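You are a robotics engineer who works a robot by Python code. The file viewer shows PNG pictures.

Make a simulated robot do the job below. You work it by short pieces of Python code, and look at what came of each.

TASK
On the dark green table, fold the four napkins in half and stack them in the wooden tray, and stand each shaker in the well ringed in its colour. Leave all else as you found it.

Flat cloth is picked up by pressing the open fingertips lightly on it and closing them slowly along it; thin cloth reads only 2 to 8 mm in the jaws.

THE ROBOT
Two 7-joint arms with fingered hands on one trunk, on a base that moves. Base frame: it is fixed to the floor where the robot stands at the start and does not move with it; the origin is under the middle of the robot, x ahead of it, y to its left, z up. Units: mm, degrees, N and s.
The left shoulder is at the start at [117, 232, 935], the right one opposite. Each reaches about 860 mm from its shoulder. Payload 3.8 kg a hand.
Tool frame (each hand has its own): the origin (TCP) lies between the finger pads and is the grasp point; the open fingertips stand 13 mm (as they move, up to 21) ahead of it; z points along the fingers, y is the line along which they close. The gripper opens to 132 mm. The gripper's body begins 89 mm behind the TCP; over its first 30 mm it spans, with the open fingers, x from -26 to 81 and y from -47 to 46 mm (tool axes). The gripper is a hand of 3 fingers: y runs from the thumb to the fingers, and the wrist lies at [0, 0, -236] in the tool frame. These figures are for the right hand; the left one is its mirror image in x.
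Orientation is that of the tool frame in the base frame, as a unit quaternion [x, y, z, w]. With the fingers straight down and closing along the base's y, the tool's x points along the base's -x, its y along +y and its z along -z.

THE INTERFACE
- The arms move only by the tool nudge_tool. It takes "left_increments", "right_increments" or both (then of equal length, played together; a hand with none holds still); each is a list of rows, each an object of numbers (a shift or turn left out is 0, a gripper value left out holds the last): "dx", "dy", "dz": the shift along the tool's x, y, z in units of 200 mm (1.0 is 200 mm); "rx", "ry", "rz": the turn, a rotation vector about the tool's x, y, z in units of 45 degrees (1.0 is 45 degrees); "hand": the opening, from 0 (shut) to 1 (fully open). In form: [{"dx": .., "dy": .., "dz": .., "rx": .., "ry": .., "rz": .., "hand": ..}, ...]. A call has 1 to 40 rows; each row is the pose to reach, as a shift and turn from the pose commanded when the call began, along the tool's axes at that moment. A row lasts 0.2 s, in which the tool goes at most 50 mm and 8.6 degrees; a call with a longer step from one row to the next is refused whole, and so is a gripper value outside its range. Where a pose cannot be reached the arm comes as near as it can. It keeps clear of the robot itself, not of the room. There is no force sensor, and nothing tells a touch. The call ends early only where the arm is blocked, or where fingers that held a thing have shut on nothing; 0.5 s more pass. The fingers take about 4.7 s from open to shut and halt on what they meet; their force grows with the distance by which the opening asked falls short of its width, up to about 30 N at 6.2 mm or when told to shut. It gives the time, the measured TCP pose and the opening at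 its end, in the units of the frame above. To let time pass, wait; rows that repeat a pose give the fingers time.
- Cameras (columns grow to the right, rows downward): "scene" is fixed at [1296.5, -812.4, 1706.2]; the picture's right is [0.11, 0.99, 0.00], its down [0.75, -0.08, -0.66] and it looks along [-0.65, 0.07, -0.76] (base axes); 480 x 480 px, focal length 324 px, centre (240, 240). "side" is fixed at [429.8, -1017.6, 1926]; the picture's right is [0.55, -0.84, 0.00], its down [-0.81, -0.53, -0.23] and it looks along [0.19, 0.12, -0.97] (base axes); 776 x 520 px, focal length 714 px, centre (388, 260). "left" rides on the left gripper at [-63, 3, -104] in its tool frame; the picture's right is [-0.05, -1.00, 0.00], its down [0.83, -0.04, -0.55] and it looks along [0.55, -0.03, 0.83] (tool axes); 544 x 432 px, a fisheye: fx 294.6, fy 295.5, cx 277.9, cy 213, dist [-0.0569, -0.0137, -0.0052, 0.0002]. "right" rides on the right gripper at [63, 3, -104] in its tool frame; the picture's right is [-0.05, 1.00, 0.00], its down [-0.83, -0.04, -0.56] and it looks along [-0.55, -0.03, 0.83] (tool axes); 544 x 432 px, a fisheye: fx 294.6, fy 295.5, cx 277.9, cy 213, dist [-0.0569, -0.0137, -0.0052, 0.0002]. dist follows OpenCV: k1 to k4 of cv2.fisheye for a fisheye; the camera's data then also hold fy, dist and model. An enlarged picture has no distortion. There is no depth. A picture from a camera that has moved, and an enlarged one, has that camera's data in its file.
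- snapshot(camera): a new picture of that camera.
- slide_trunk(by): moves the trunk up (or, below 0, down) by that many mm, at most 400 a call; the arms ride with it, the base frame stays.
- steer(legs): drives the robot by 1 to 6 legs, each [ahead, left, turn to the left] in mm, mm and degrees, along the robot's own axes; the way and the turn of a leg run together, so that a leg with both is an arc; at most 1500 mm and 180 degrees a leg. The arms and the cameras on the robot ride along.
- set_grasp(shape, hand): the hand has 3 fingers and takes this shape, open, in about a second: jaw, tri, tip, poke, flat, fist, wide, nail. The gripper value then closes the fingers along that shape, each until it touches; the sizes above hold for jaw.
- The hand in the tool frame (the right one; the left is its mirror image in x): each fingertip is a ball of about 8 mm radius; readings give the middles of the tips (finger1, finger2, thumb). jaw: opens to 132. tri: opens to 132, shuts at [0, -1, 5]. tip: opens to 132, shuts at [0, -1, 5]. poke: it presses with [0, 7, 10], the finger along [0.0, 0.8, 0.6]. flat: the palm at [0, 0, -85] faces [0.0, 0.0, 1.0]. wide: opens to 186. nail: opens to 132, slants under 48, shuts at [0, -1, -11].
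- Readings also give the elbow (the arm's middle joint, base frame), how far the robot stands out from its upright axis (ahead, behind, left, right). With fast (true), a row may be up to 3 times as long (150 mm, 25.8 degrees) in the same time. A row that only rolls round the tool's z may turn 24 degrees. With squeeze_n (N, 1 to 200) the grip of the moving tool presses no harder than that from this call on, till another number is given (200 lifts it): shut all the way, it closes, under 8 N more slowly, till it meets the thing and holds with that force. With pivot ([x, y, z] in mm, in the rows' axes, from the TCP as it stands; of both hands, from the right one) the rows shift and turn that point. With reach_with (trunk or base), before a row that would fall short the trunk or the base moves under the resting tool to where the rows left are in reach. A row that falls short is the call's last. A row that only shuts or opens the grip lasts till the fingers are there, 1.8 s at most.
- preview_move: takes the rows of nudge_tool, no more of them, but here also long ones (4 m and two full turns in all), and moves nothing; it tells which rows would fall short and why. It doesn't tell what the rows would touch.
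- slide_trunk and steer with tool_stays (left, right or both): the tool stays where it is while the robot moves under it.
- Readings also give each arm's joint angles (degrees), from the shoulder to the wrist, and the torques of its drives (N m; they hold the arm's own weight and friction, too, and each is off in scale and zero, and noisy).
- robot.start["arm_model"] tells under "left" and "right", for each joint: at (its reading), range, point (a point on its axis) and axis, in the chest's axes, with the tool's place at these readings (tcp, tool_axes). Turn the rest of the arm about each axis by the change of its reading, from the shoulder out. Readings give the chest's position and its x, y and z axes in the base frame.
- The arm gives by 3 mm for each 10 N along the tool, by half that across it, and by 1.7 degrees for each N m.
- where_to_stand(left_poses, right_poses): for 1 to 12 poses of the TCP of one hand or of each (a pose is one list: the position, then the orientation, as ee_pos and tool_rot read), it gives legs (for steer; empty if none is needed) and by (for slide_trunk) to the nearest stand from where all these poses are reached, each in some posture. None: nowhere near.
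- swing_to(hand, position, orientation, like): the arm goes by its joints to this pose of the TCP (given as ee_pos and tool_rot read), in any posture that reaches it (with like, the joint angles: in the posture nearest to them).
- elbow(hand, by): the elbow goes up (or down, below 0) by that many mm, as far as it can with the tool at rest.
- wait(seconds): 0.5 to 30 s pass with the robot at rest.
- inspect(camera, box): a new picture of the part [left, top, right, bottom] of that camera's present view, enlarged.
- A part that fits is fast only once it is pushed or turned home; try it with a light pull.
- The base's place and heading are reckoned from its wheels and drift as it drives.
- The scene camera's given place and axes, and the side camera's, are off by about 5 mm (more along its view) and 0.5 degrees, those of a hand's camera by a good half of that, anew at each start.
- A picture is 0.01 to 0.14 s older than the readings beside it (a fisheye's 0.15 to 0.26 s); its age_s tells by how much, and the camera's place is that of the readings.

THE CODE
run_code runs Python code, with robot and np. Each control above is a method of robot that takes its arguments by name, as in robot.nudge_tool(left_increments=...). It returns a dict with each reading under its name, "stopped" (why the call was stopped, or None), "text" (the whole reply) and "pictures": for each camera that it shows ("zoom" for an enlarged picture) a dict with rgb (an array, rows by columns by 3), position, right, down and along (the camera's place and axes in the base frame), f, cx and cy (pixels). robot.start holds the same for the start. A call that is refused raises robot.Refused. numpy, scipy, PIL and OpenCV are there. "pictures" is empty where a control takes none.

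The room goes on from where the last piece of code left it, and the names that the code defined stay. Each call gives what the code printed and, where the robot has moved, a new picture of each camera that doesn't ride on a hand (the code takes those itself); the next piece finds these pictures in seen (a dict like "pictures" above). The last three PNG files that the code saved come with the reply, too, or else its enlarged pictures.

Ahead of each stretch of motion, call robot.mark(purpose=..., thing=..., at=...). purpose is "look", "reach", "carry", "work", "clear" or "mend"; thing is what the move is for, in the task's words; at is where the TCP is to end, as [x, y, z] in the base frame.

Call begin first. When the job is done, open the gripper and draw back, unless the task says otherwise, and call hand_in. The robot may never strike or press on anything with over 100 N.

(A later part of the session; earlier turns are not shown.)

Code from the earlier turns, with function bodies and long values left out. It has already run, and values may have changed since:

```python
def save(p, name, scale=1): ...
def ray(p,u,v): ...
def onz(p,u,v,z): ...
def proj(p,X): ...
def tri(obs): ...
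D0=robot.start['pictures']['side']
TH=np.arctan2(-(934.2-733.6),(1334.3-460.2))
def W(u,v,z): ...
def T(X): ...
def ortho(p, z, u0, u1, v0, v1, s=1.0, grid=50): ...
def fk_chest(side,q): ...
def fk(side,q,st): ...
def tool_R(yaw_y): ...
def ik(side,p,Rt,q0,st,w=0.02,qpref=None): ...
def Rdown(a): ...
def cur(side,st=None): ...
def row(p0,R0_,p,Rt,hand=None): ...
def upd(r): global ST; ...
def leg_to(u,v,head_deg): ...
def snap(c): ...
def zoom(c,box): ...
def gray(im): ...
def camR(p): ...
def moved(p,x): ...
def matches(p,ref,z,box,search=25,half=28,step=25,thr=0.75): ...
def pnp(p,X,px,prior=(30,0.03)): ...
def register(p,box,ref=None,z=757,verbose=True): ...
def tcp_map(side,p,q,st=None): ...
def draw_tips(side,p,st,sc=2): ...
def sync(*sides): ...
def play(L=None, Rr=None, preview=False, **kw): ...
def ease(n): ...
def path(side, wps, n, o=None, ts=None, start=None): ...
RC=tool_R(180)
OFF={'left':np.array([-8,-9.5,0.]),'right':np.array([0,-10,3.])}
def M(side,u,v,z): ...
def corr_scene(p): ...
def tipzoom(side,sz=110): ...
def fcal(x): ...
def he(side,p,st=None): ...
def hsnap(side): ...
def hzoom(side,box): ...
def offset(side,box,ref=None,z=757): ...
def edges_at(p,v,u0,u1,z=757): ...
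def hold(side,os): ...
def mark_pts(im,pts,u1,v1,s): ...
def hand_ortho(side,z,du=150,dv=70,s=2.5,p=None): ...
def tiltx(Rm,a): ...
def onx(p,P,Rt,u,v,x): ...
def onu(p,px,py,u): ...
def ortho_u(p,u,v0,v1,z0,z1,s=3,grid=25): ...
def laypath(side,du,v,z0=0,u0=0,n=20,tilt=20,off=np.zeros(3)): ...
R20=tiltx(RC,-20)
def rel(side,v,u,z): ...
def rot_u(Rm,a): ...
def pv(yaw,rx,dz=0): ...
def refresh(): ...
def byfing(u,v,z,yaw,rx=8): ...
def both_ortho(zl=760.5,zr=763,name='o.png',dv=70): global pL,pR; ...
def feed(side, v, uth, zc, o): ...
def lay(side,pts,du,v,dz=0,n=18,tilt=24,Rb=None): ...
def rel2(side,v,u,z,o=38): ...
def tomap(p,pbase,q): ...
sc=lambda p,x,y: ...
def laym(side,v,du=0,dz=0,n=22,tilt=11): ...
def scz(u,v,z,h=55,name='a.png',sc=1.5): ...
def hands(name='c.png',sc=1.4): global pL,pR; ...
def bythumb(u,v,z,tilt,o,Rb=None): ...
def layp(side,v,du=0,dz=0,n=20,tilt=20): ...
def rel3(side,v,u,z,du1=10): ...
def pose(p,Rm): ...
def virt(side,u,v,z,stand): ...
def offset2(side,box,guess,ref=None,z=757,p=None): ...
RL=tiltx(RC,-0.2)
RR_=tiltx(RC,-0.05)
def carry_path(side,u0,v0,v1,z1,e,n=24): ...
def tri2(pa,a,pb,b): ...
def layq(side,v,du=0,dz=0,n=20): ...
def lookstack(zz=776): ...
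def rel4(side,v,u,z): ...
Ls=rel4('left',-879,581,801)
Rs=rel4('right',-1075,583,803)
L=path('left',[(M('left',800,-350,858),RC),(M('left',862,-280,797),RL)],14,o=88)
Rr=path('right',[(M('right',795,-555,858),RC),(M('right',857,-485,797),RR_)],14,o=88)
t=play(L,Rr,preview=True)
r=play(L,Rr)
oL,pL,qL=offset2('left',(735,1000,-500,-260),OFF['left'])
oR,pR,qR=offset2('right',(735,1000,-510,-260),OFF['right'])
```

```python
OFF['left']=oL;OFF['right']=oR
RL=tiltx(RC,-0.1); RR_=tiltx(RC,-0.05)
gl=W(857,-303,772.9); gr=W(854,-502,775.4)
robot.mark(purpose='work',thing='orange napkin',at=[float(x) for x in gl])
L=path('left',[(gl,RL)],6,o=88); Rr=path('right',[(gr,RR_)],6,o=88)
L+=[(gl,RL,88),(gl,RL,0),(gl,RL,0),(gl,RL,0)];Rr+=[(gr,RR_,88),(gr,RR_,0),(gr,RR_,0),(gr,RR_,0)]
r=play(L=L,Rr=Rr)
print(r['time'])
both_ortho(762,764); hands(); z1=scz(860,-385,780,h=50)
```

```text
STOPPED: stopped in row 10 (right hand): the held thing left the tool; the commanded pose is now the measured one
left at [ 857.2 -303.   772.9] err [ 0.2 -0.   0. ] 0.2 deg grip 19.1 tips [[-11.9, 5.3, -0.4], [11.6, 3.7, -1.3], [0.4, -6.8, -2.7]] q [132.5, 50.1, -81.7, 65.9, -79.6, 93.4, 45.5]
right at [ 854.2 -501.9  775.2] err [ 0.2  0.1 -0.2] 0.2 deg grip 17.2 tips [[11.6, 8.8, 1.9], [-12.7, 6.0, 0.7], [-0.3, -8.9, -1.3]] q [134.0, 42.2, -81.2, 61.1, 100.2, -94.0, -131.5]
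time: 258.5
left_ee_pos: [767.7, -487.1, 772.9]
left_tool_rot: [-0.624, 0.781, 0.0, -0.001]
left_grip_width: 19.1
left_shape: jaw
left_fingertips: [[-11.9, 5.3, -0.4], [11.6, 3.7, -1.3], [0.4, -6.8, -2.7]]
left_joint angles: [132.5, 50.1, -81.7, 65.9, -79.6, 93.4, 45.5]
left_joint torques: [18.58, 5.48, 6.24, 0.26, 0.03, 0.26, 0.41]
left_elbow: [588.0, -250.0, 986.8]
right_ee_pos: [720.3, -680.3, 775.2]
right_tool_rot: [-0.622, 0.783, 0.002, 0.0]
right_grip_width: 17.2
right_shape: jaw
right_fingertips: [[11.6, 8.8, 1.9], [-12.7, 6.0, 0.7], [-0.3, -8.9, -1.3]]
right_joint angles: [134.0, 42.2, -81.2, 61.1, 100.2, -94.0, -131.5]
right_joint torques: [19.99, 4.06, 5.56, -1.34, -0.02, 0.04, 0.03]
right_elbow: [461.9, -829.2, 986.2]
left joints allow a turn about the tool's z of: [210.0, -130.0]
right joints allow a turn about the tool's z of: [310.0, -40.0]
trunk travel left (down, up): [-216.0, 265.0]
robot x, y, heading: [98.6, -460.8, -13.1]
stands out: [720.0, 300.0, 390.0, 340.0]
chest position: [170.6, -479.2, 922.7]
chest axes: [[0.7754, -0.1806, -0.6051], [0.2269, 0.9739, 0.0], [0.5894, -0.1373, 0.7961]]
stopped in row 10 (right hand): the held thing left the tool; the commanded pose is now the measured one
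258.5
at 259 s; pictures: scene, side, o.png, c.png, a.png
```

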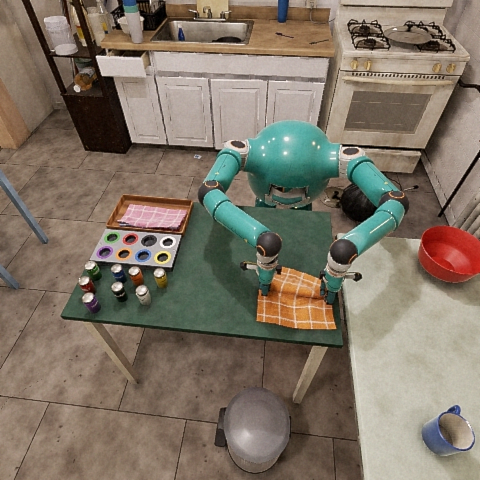

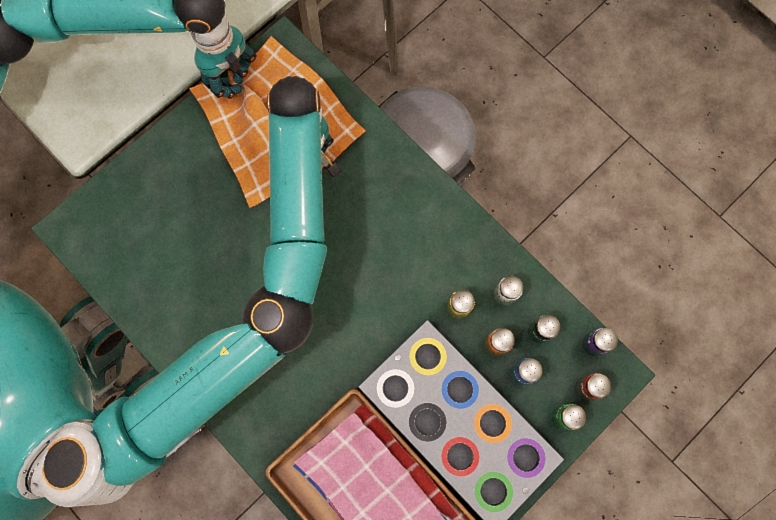

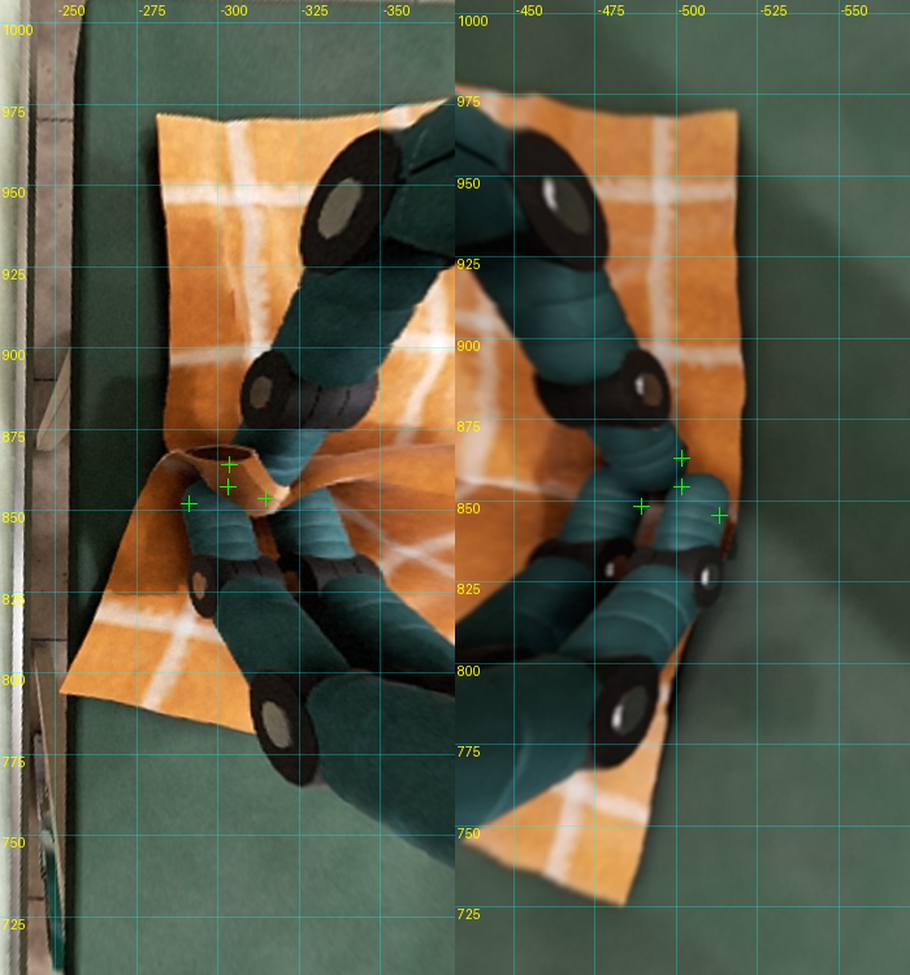

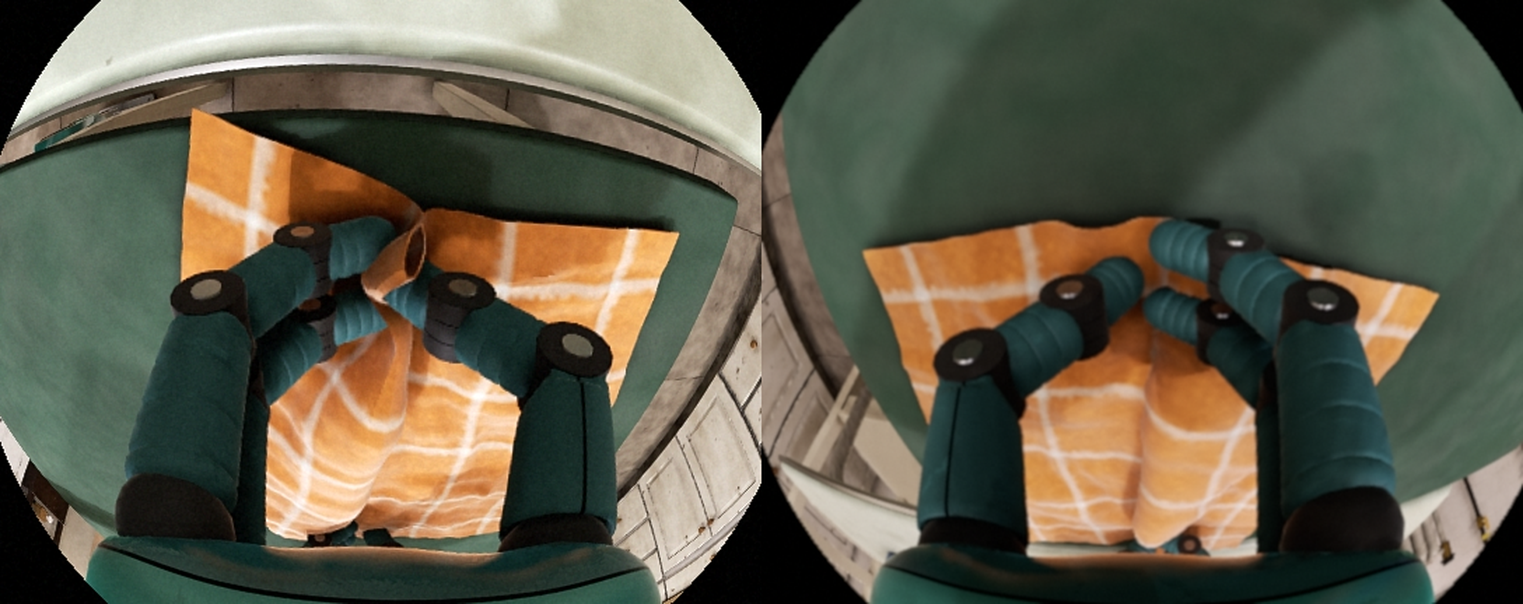

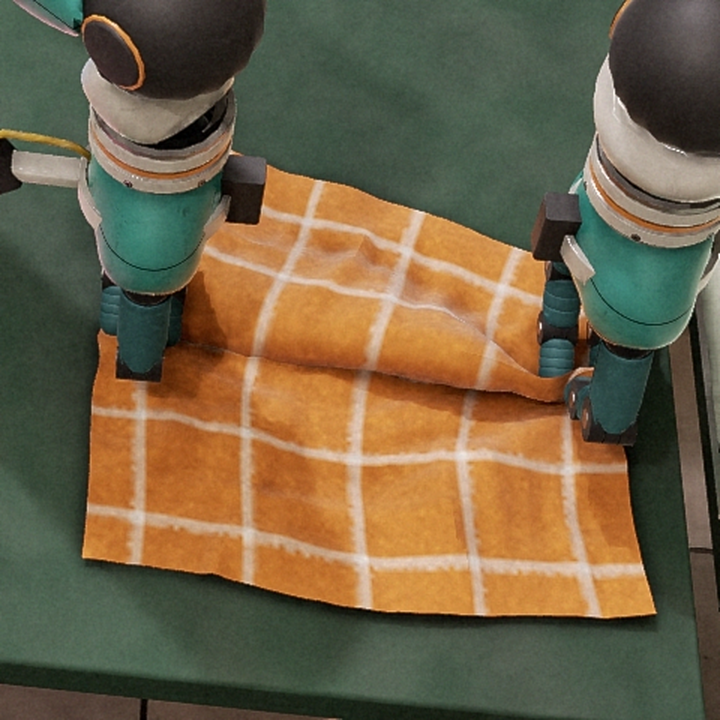

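```python
sync()
robot.mark(purpose='mend',thing='orange napkin',at=[float(x) for x in W(850,-303,774)])
n=14
L=[(W(857-8*(i+1)/n,-303,773.6),RL,max(20,88*(i+1)/n+8) if i<n-2 else 88) for i in range(n)]+[(W(849,-303,773.6),RL,88)]
L=[(p,m,min(o,88)) for p,m,o in L]
Rr=[(W(854,-501,779),RR_,None),(W(854,-499,784),RR_,88)]+[(W(854,-498+0.01*i,786),RR_,88) for i in range(n-1)]
r=play(L=L,Rr=Rr)
print(r['time'])
both_ortho(762,764); hands(); z1=scz(860,-385,780,h=50)
```

```text
left at [ 849.2 -303.   774.1] err [ 0.2 -0.   0.5] 0.2 deg grip 84.6 tips [[-11.7, 51.8, 5.7], [12.0, 50.7, 4.9], [-0.1, -53.1, 4.2]] q [132.5, 51.4, -81.5, 68.9, -79.4, 93.3, 47.3]
right at [ 853.4 -498.   785.9] err [-0.6 -0.1 -0.1] 0.2 deg grip 86.2 tips [[12.5, 51.9, 4.7], [-12.3, 51.2, 5.9], [-0.1, -52.7, 4.2]] q [134.9, 41.6, -80.7, 60.1, 100.4, -95.1, -131.5]
264.1
at 264 s; pictures: scene, side, o.png, c.png, a.png
```

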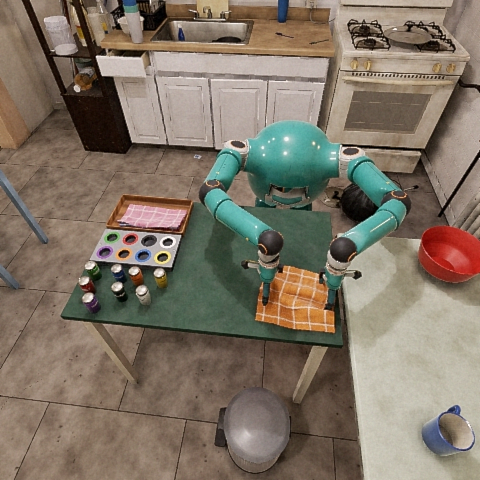

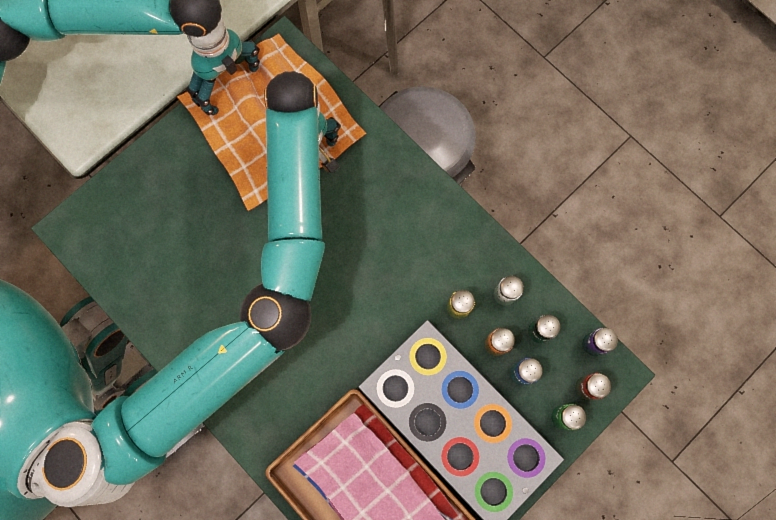

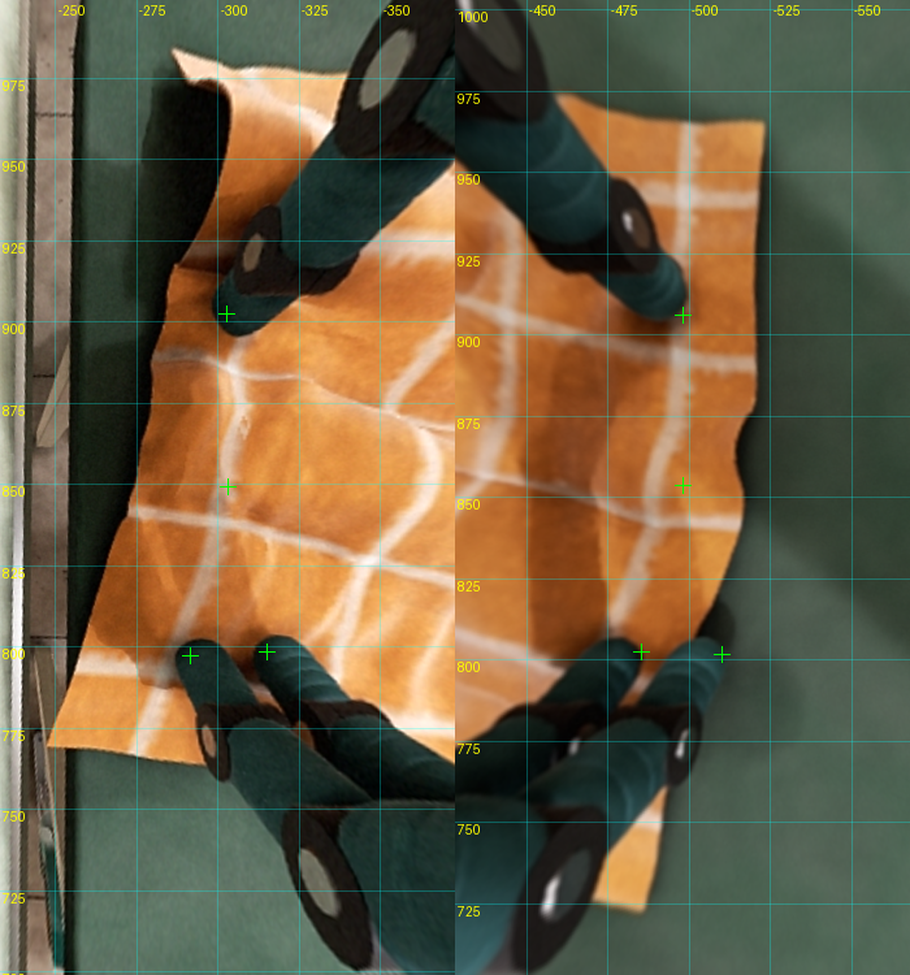

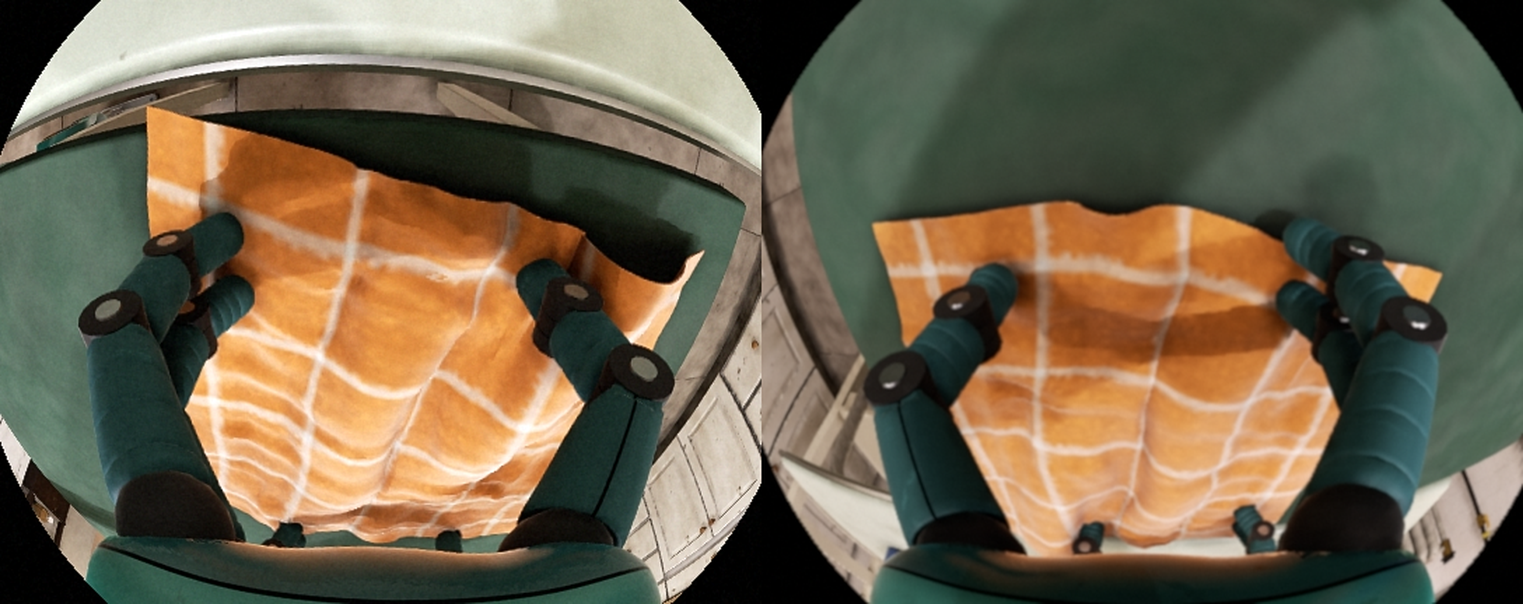

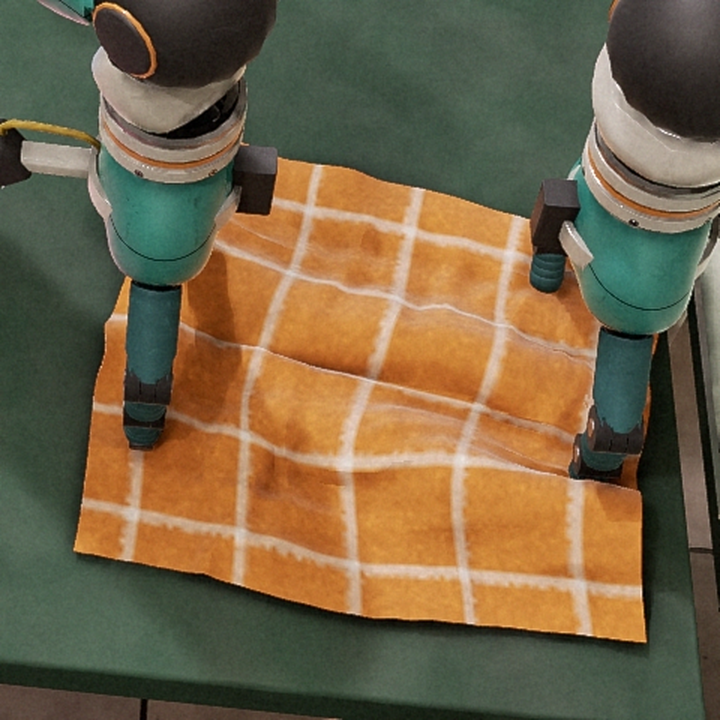

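```python
RY=tool_R(180-12); print(T(RY[:,1]),T(RC[:,1]))
L=path('left',[(W(851,-303,786),tool_R(179)),(W(866,-305,797),tool_R(173)),(W(877,-306,795),RY)],7,o=88)
Rr=path('right',[(W(846,-492,792),tool_R(174)),(W(837,-487,793),RY)],7,o=88)
t=play(L,Rr,preview=True); print(t[:300])
if t.startswith('every') and T(RY[:,1])[1]>0:
    r=play(L=L,Rr=Rr)
    both_ortho(762,764); hands(); z1=scz(860,-385,780,h=50)
```

```text
[-1.   0.2  0. ] [-1.  0.  0.]
every row is in reach
left fingertips at the last pose, as now bent (base frame): [[744.0, -462.0, 790.0], [735.0, -484.0, 790.0], [834.0, -517.0, 791.0]]
right fingertips at the last pose, as now bent (base frame): [[655.0, -651.0, 788.0], [666.0, -630.0, 787.0], [755.0, -684.0, 789.0]]
left at [ 877.3 -306.2  795.1] err [ 0.3 -0.2  0.1] 0.3 deg grip 84.6 tips [[-11.7, 51.8, 5.7], [12.0, 50.7, 4.9], [-0.1, -53.1, 4.2]] q [134.5, 45.7, -80.8, 55.8, -80.2, 96.4, 28.0]
right at [ 837.1 -487.   793.3] err [0.1 0.  0.3] 0.1 deg grip 86.2 tips [[12.5, 51.9, 4.7], [-12.3, 51.2, 5.9], [-0.1, -52.7, 4.2]] q [135.5, 42.5, -80.1, 65.0, 100.9, -95.4, -115.6]
at 266 s; pictures: scene, side, o.png, c.png, a.png
```

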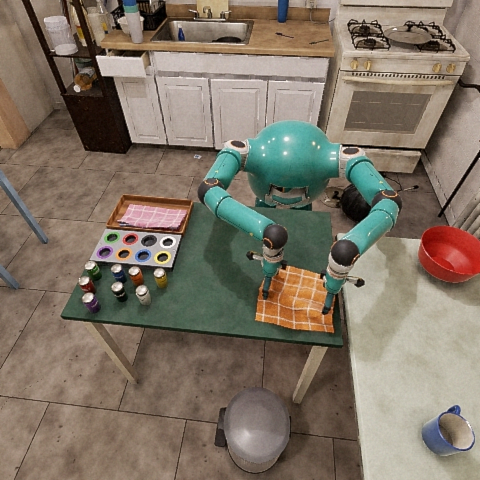

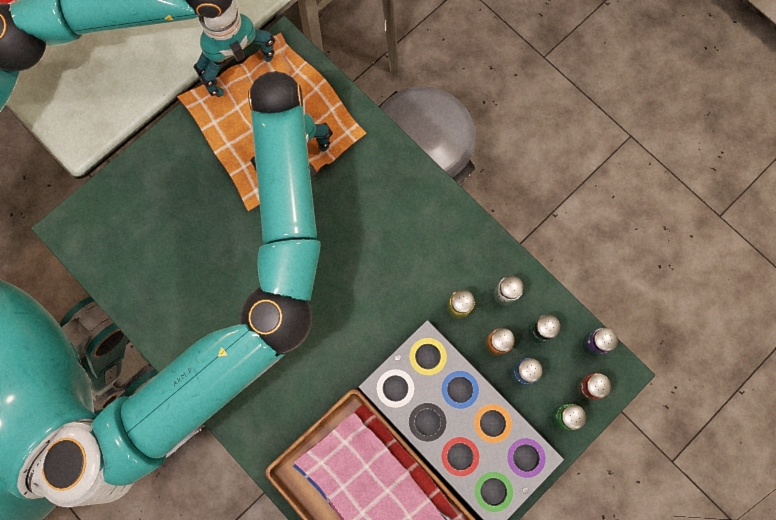

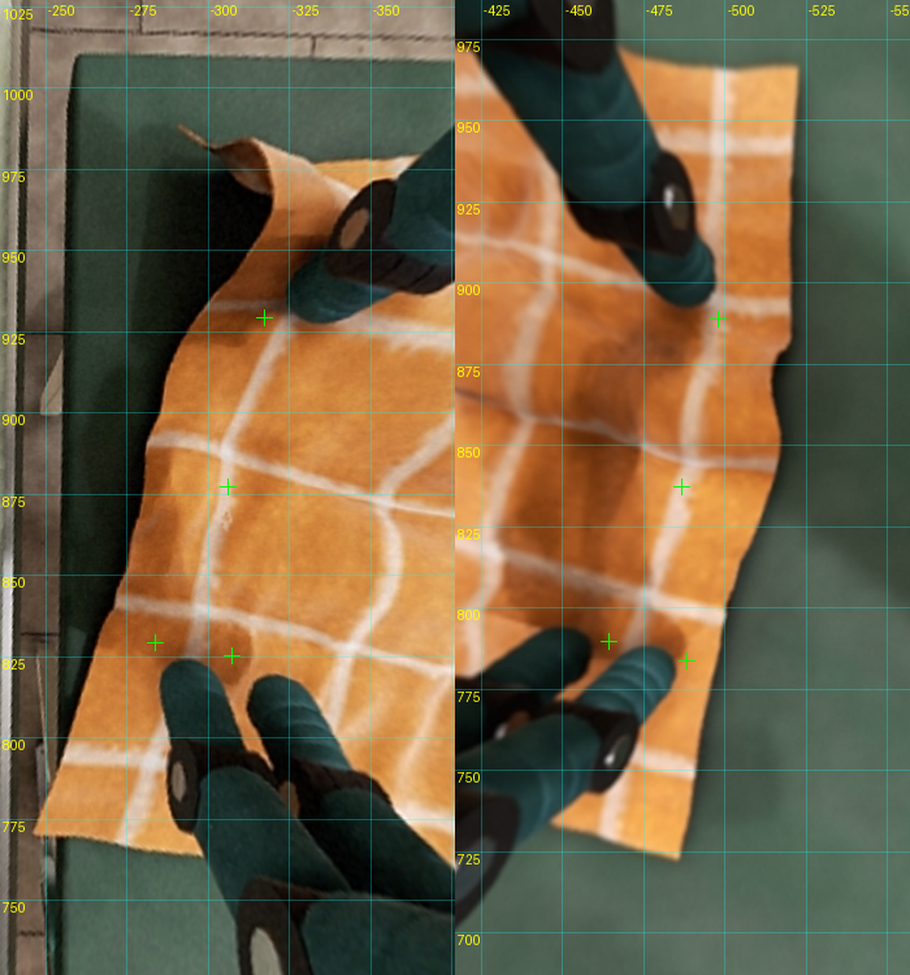

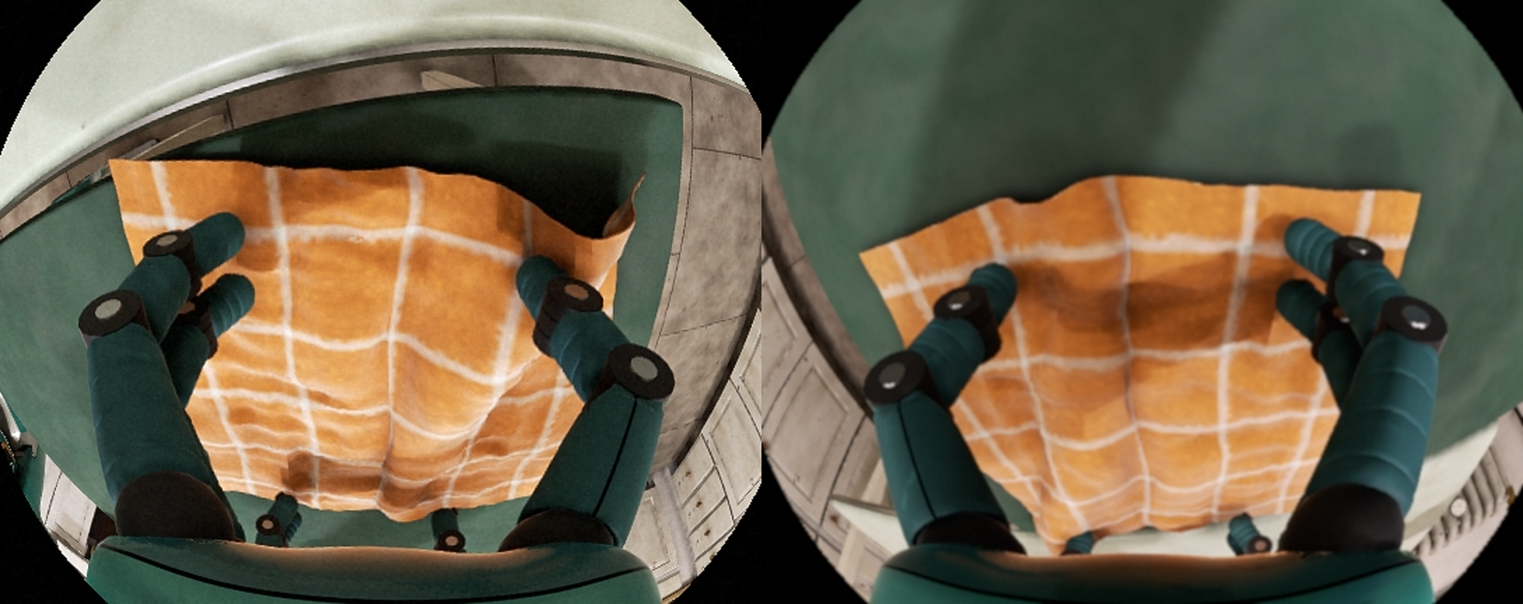

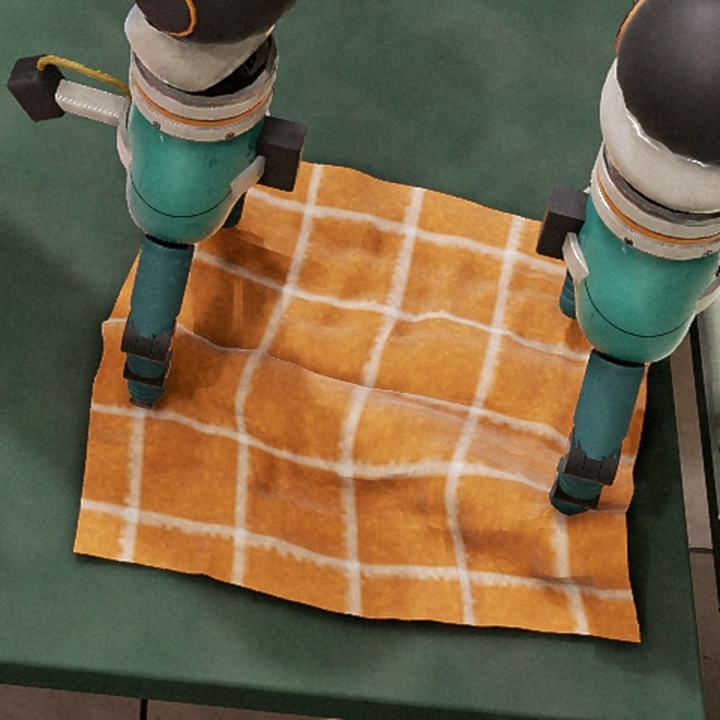

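```python
RL=tiltx(RY,-0.3); RR_=tiltx(RY,-0.05)
gl=W(873,-305,772.6); gr=W(833,-485,775.0)
robot.mark(purpose='work',thing='orange napkin',at=[float(x) for x in gl])
L=path('left',[(gl,RL)],6,o=88); Rr=path('right',[(gr,RR_)],6,o=88)
L+=[(gl,RL,88),(gl,RL,52)];Rr+=[(gr,RR_,88),(gr,RR_,52)]
r=play(L=L,Rr=Rr)
print(r['time'])
both_ortho(762,764); hands(); z1=scz(860,-385,780,h=50)
```

```text
left at [ 872.8 -305.5  772.4] err [-0.2 -0.5 -0.2] 0.3 deg grip 23.0 tips [[-11.9, 11.7, 2.4], [11.6, 12.0, 1.3], [0.4, -9.3, -0.8]] q [132.3, 46.6, -81.0, 58.7, -80.5, 94.5, 29.5]
right at [ 832.8 -485.2  774.9] err [-0.2 -0.2 -0.1] 0.2 deg grip 25.7 tips [[11.2, 14.8, 2.2], [-12.8, 16.1, 2.4], [-0.5, -12.1, -0.7]] q [133.8, 42.9, -80.2, 67.4, 100.0, -93.8, -114.1]
269.3
at 270 s; pictures: scene, side, o.png, c.png, a.png
```

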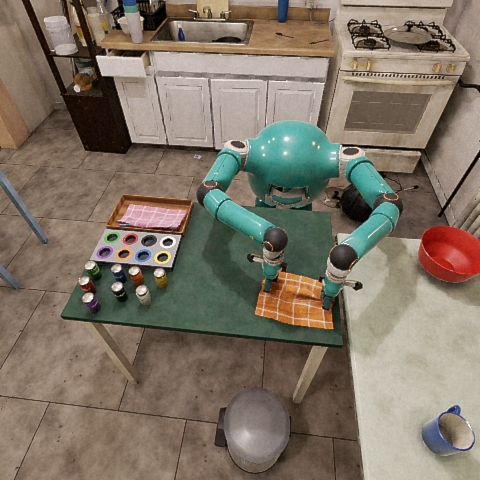

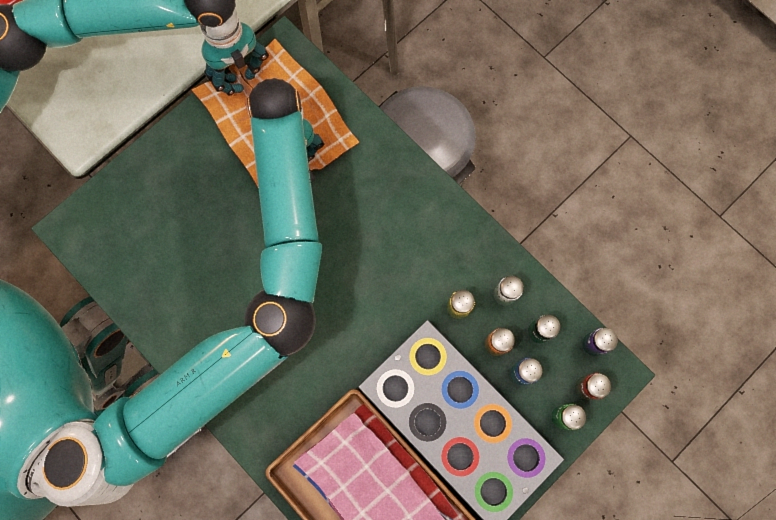

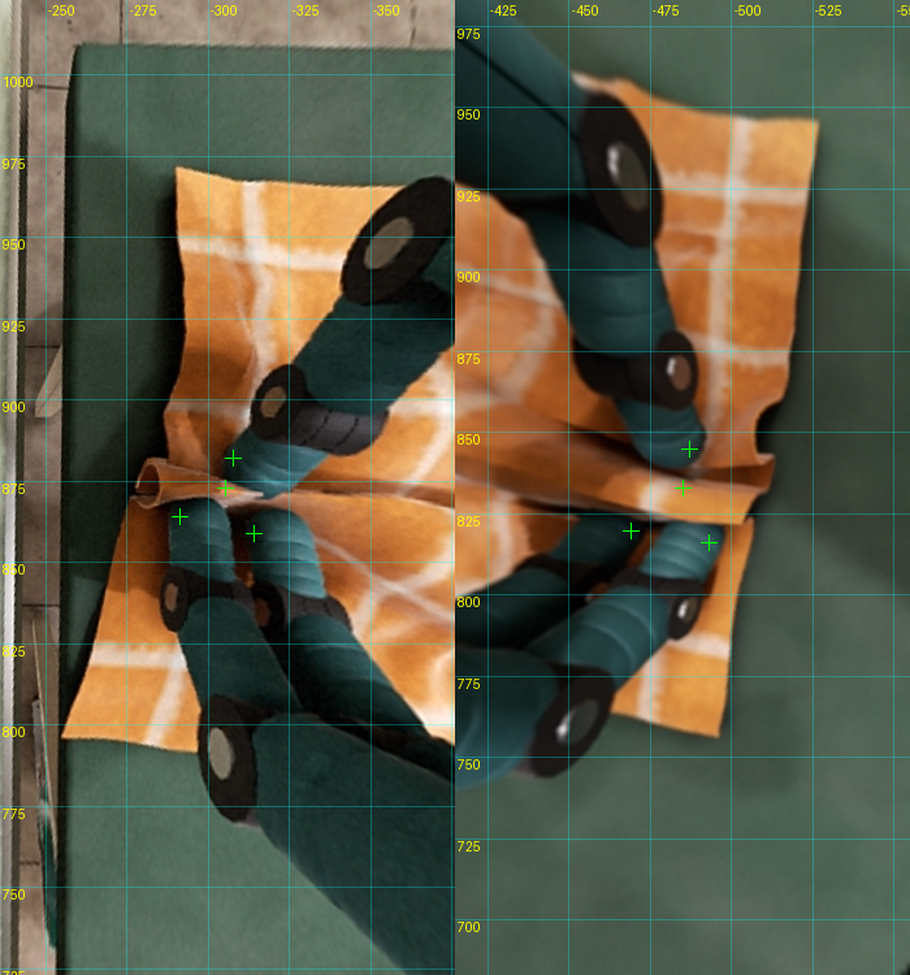

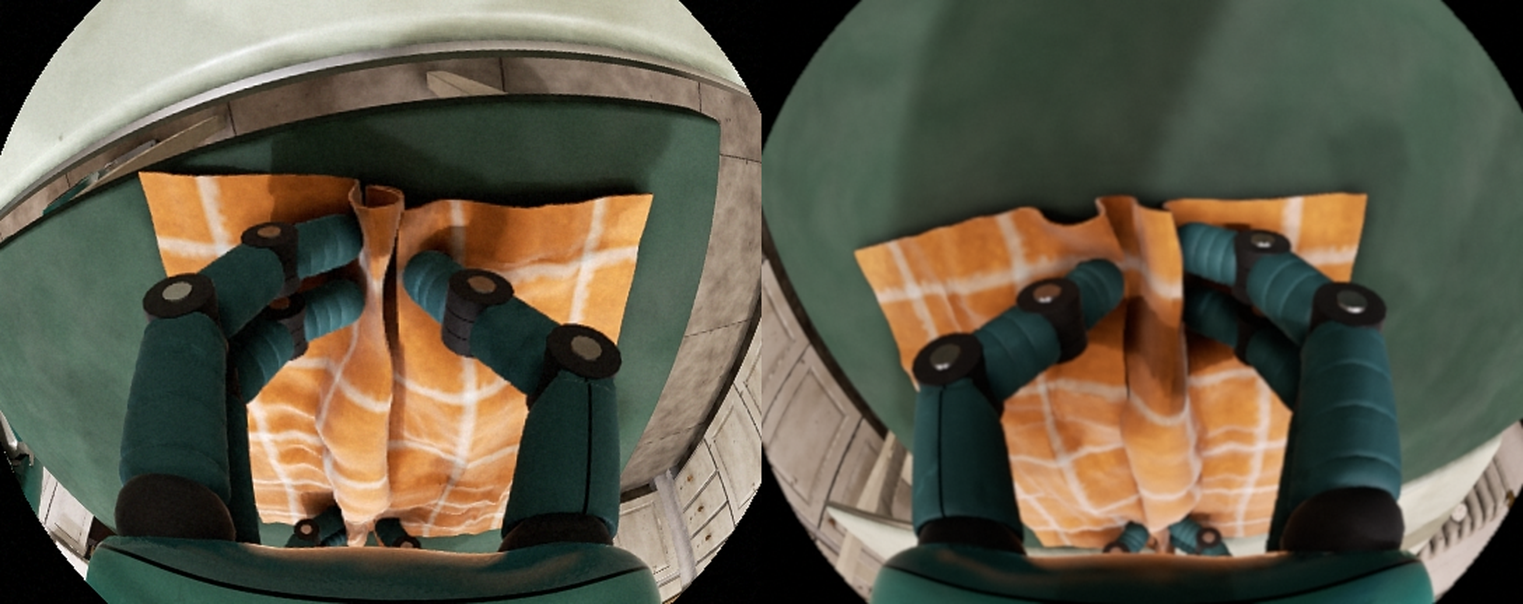

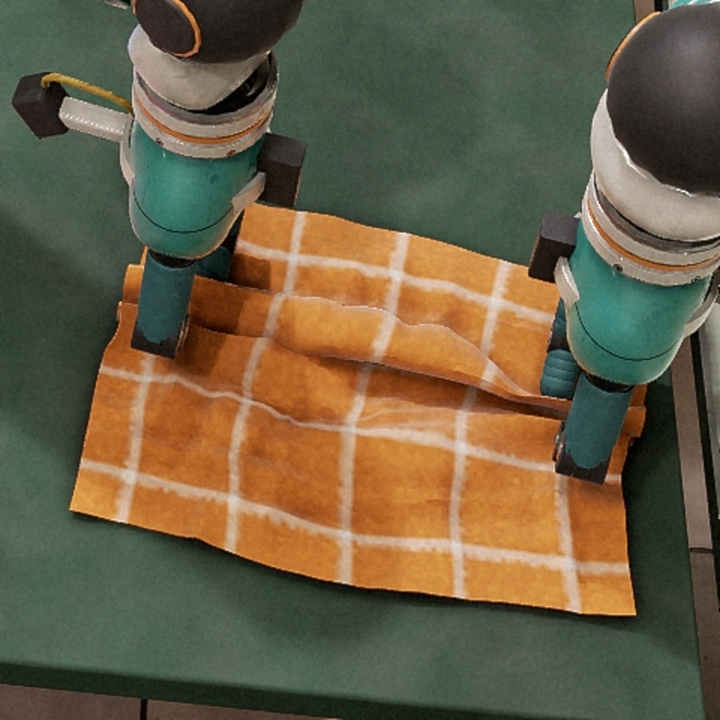

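```python
zl=hzoom('left',[205,110,335,240]); zr=hzoom('right',[185,110,325,250])
save(np.hstack([zl['rgb'],zr['rgb']]),'c.png',1.4)
za=scz(830,-485,770,h=15,name='a.png'); zb=scz(872,-290,770,h=15,name='a.png')
save(np.hstack([za['rgb'],zb['rgb']]),'a.png',1.5)
```

```text
at 270 s; pictures: c.png, a.png
```

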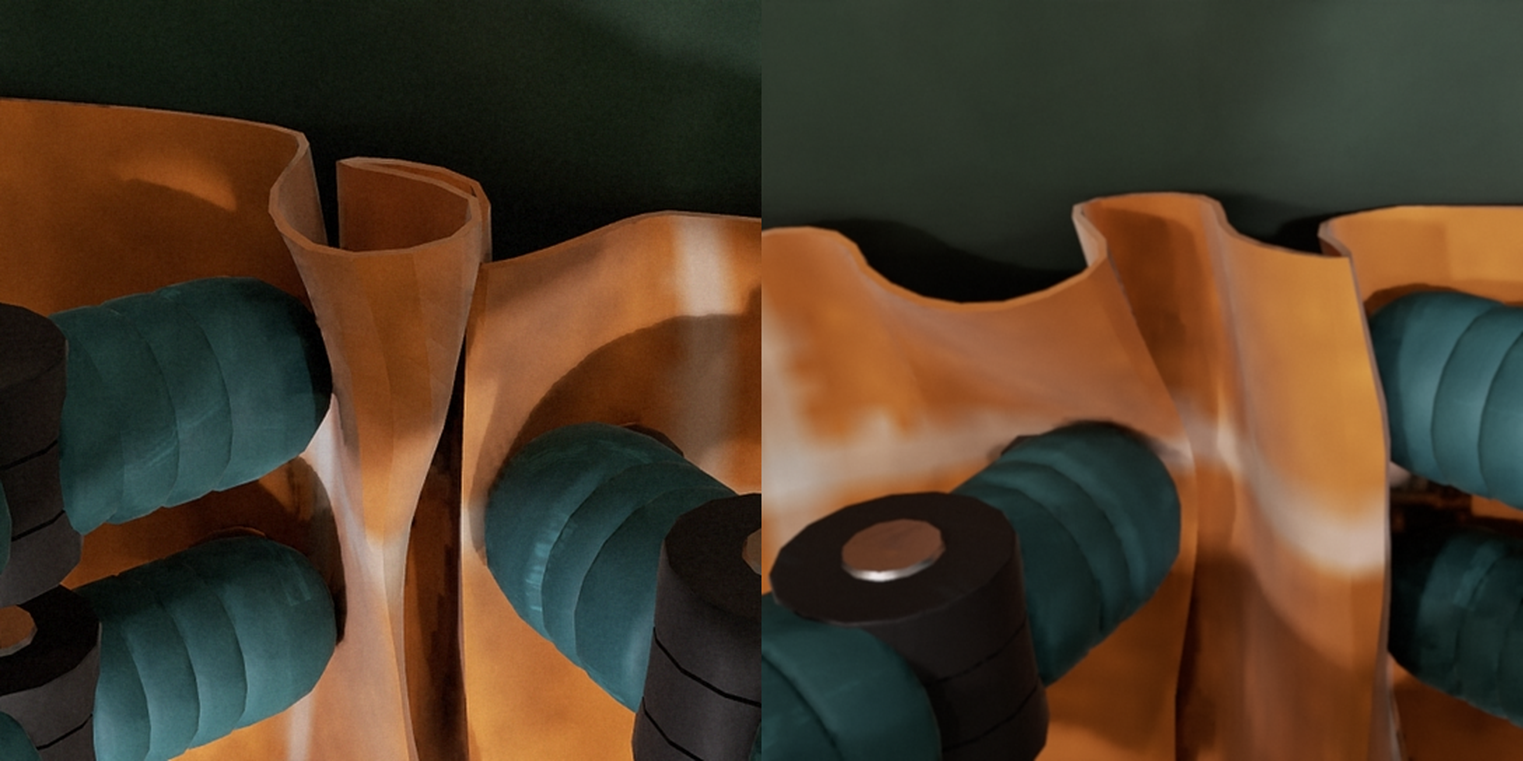

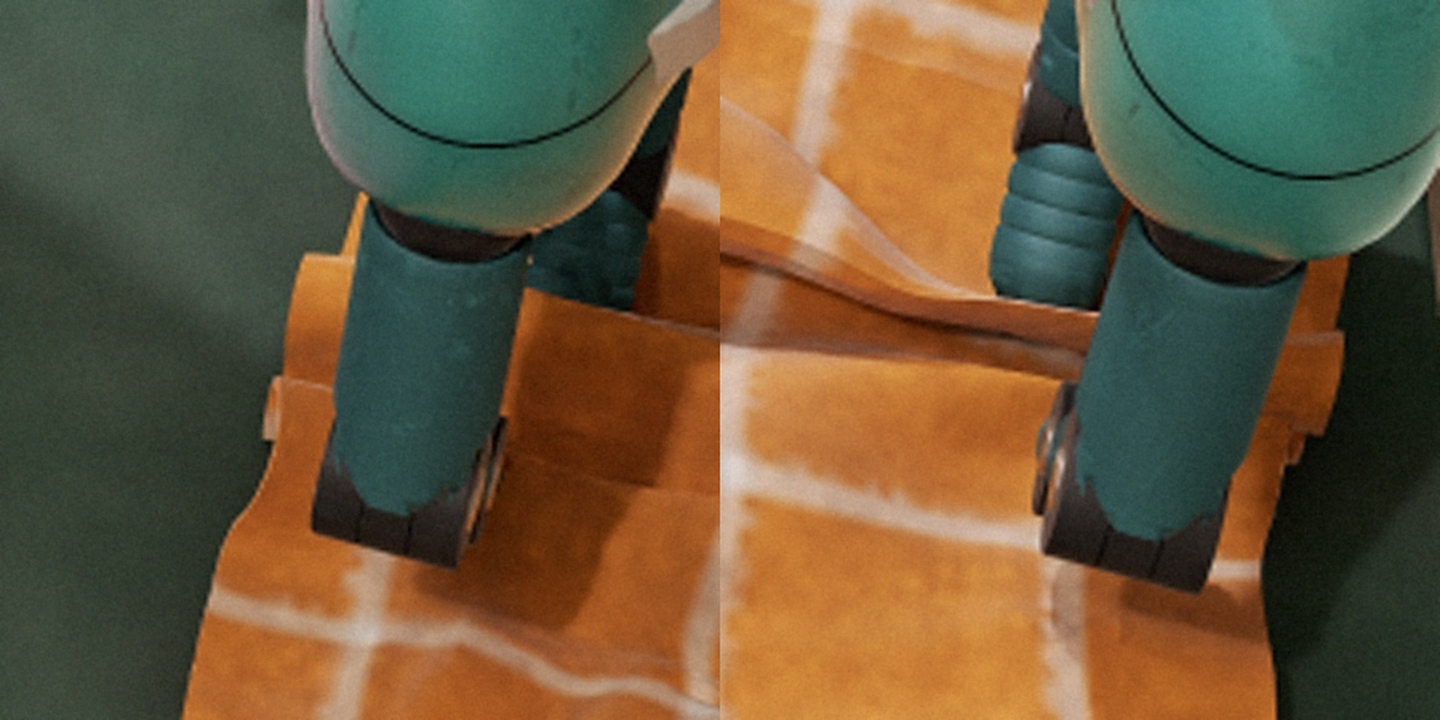

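```python
sync()
robot.mark(purpose='mend',thing='orange napkin',at=[float(x) for x in W(813,-481,775)])
yh=RY[:,1]; n=8
gl=W(873,-305,772.6); p0=W(833,-485,775.6)
L=[(gl,RL,0)]*n+[(gl,RL,0)]
Rr=[(p0+yh*21*(i+1)/n,RR_,min(56,26+5*(i+1))) for i in range(n)]+[(p0+yh*21,RR_,56)]
r=play(L=L,Rr=Rr)
print(r['time'])
both_ortho(762,764); hands(); z1=scz(860,-385,780,h=50)
```

```text
left at [ 873.2 -304.4  773.8] err [0.2 0.6 1.2] 0.6 deg grip 7.0 tips [[-12.2, 7.4, 3.2], [11.6, 7.4, 3.7], [-0.1, -6.6, 0.7]] q [132.3, 46.7, -81.2, 59.2, -81.0, 94.2, 29.8]
right at [ 812.9 -481.   775.5] err [ 0.4 -0.3 -0.1] 0.4 deg grip 24.6 tips [[11.8, 16.5, 2.7], [-11.6, 15.9, 3.4], [0.1, -15.1, 1.6]] q [134.1, 44.9, -80.8, 73.7, 101.0, -92.6, -109.3]
272.1
at 272 s; pictures: scene, side, o.png, c.png, a.png
```

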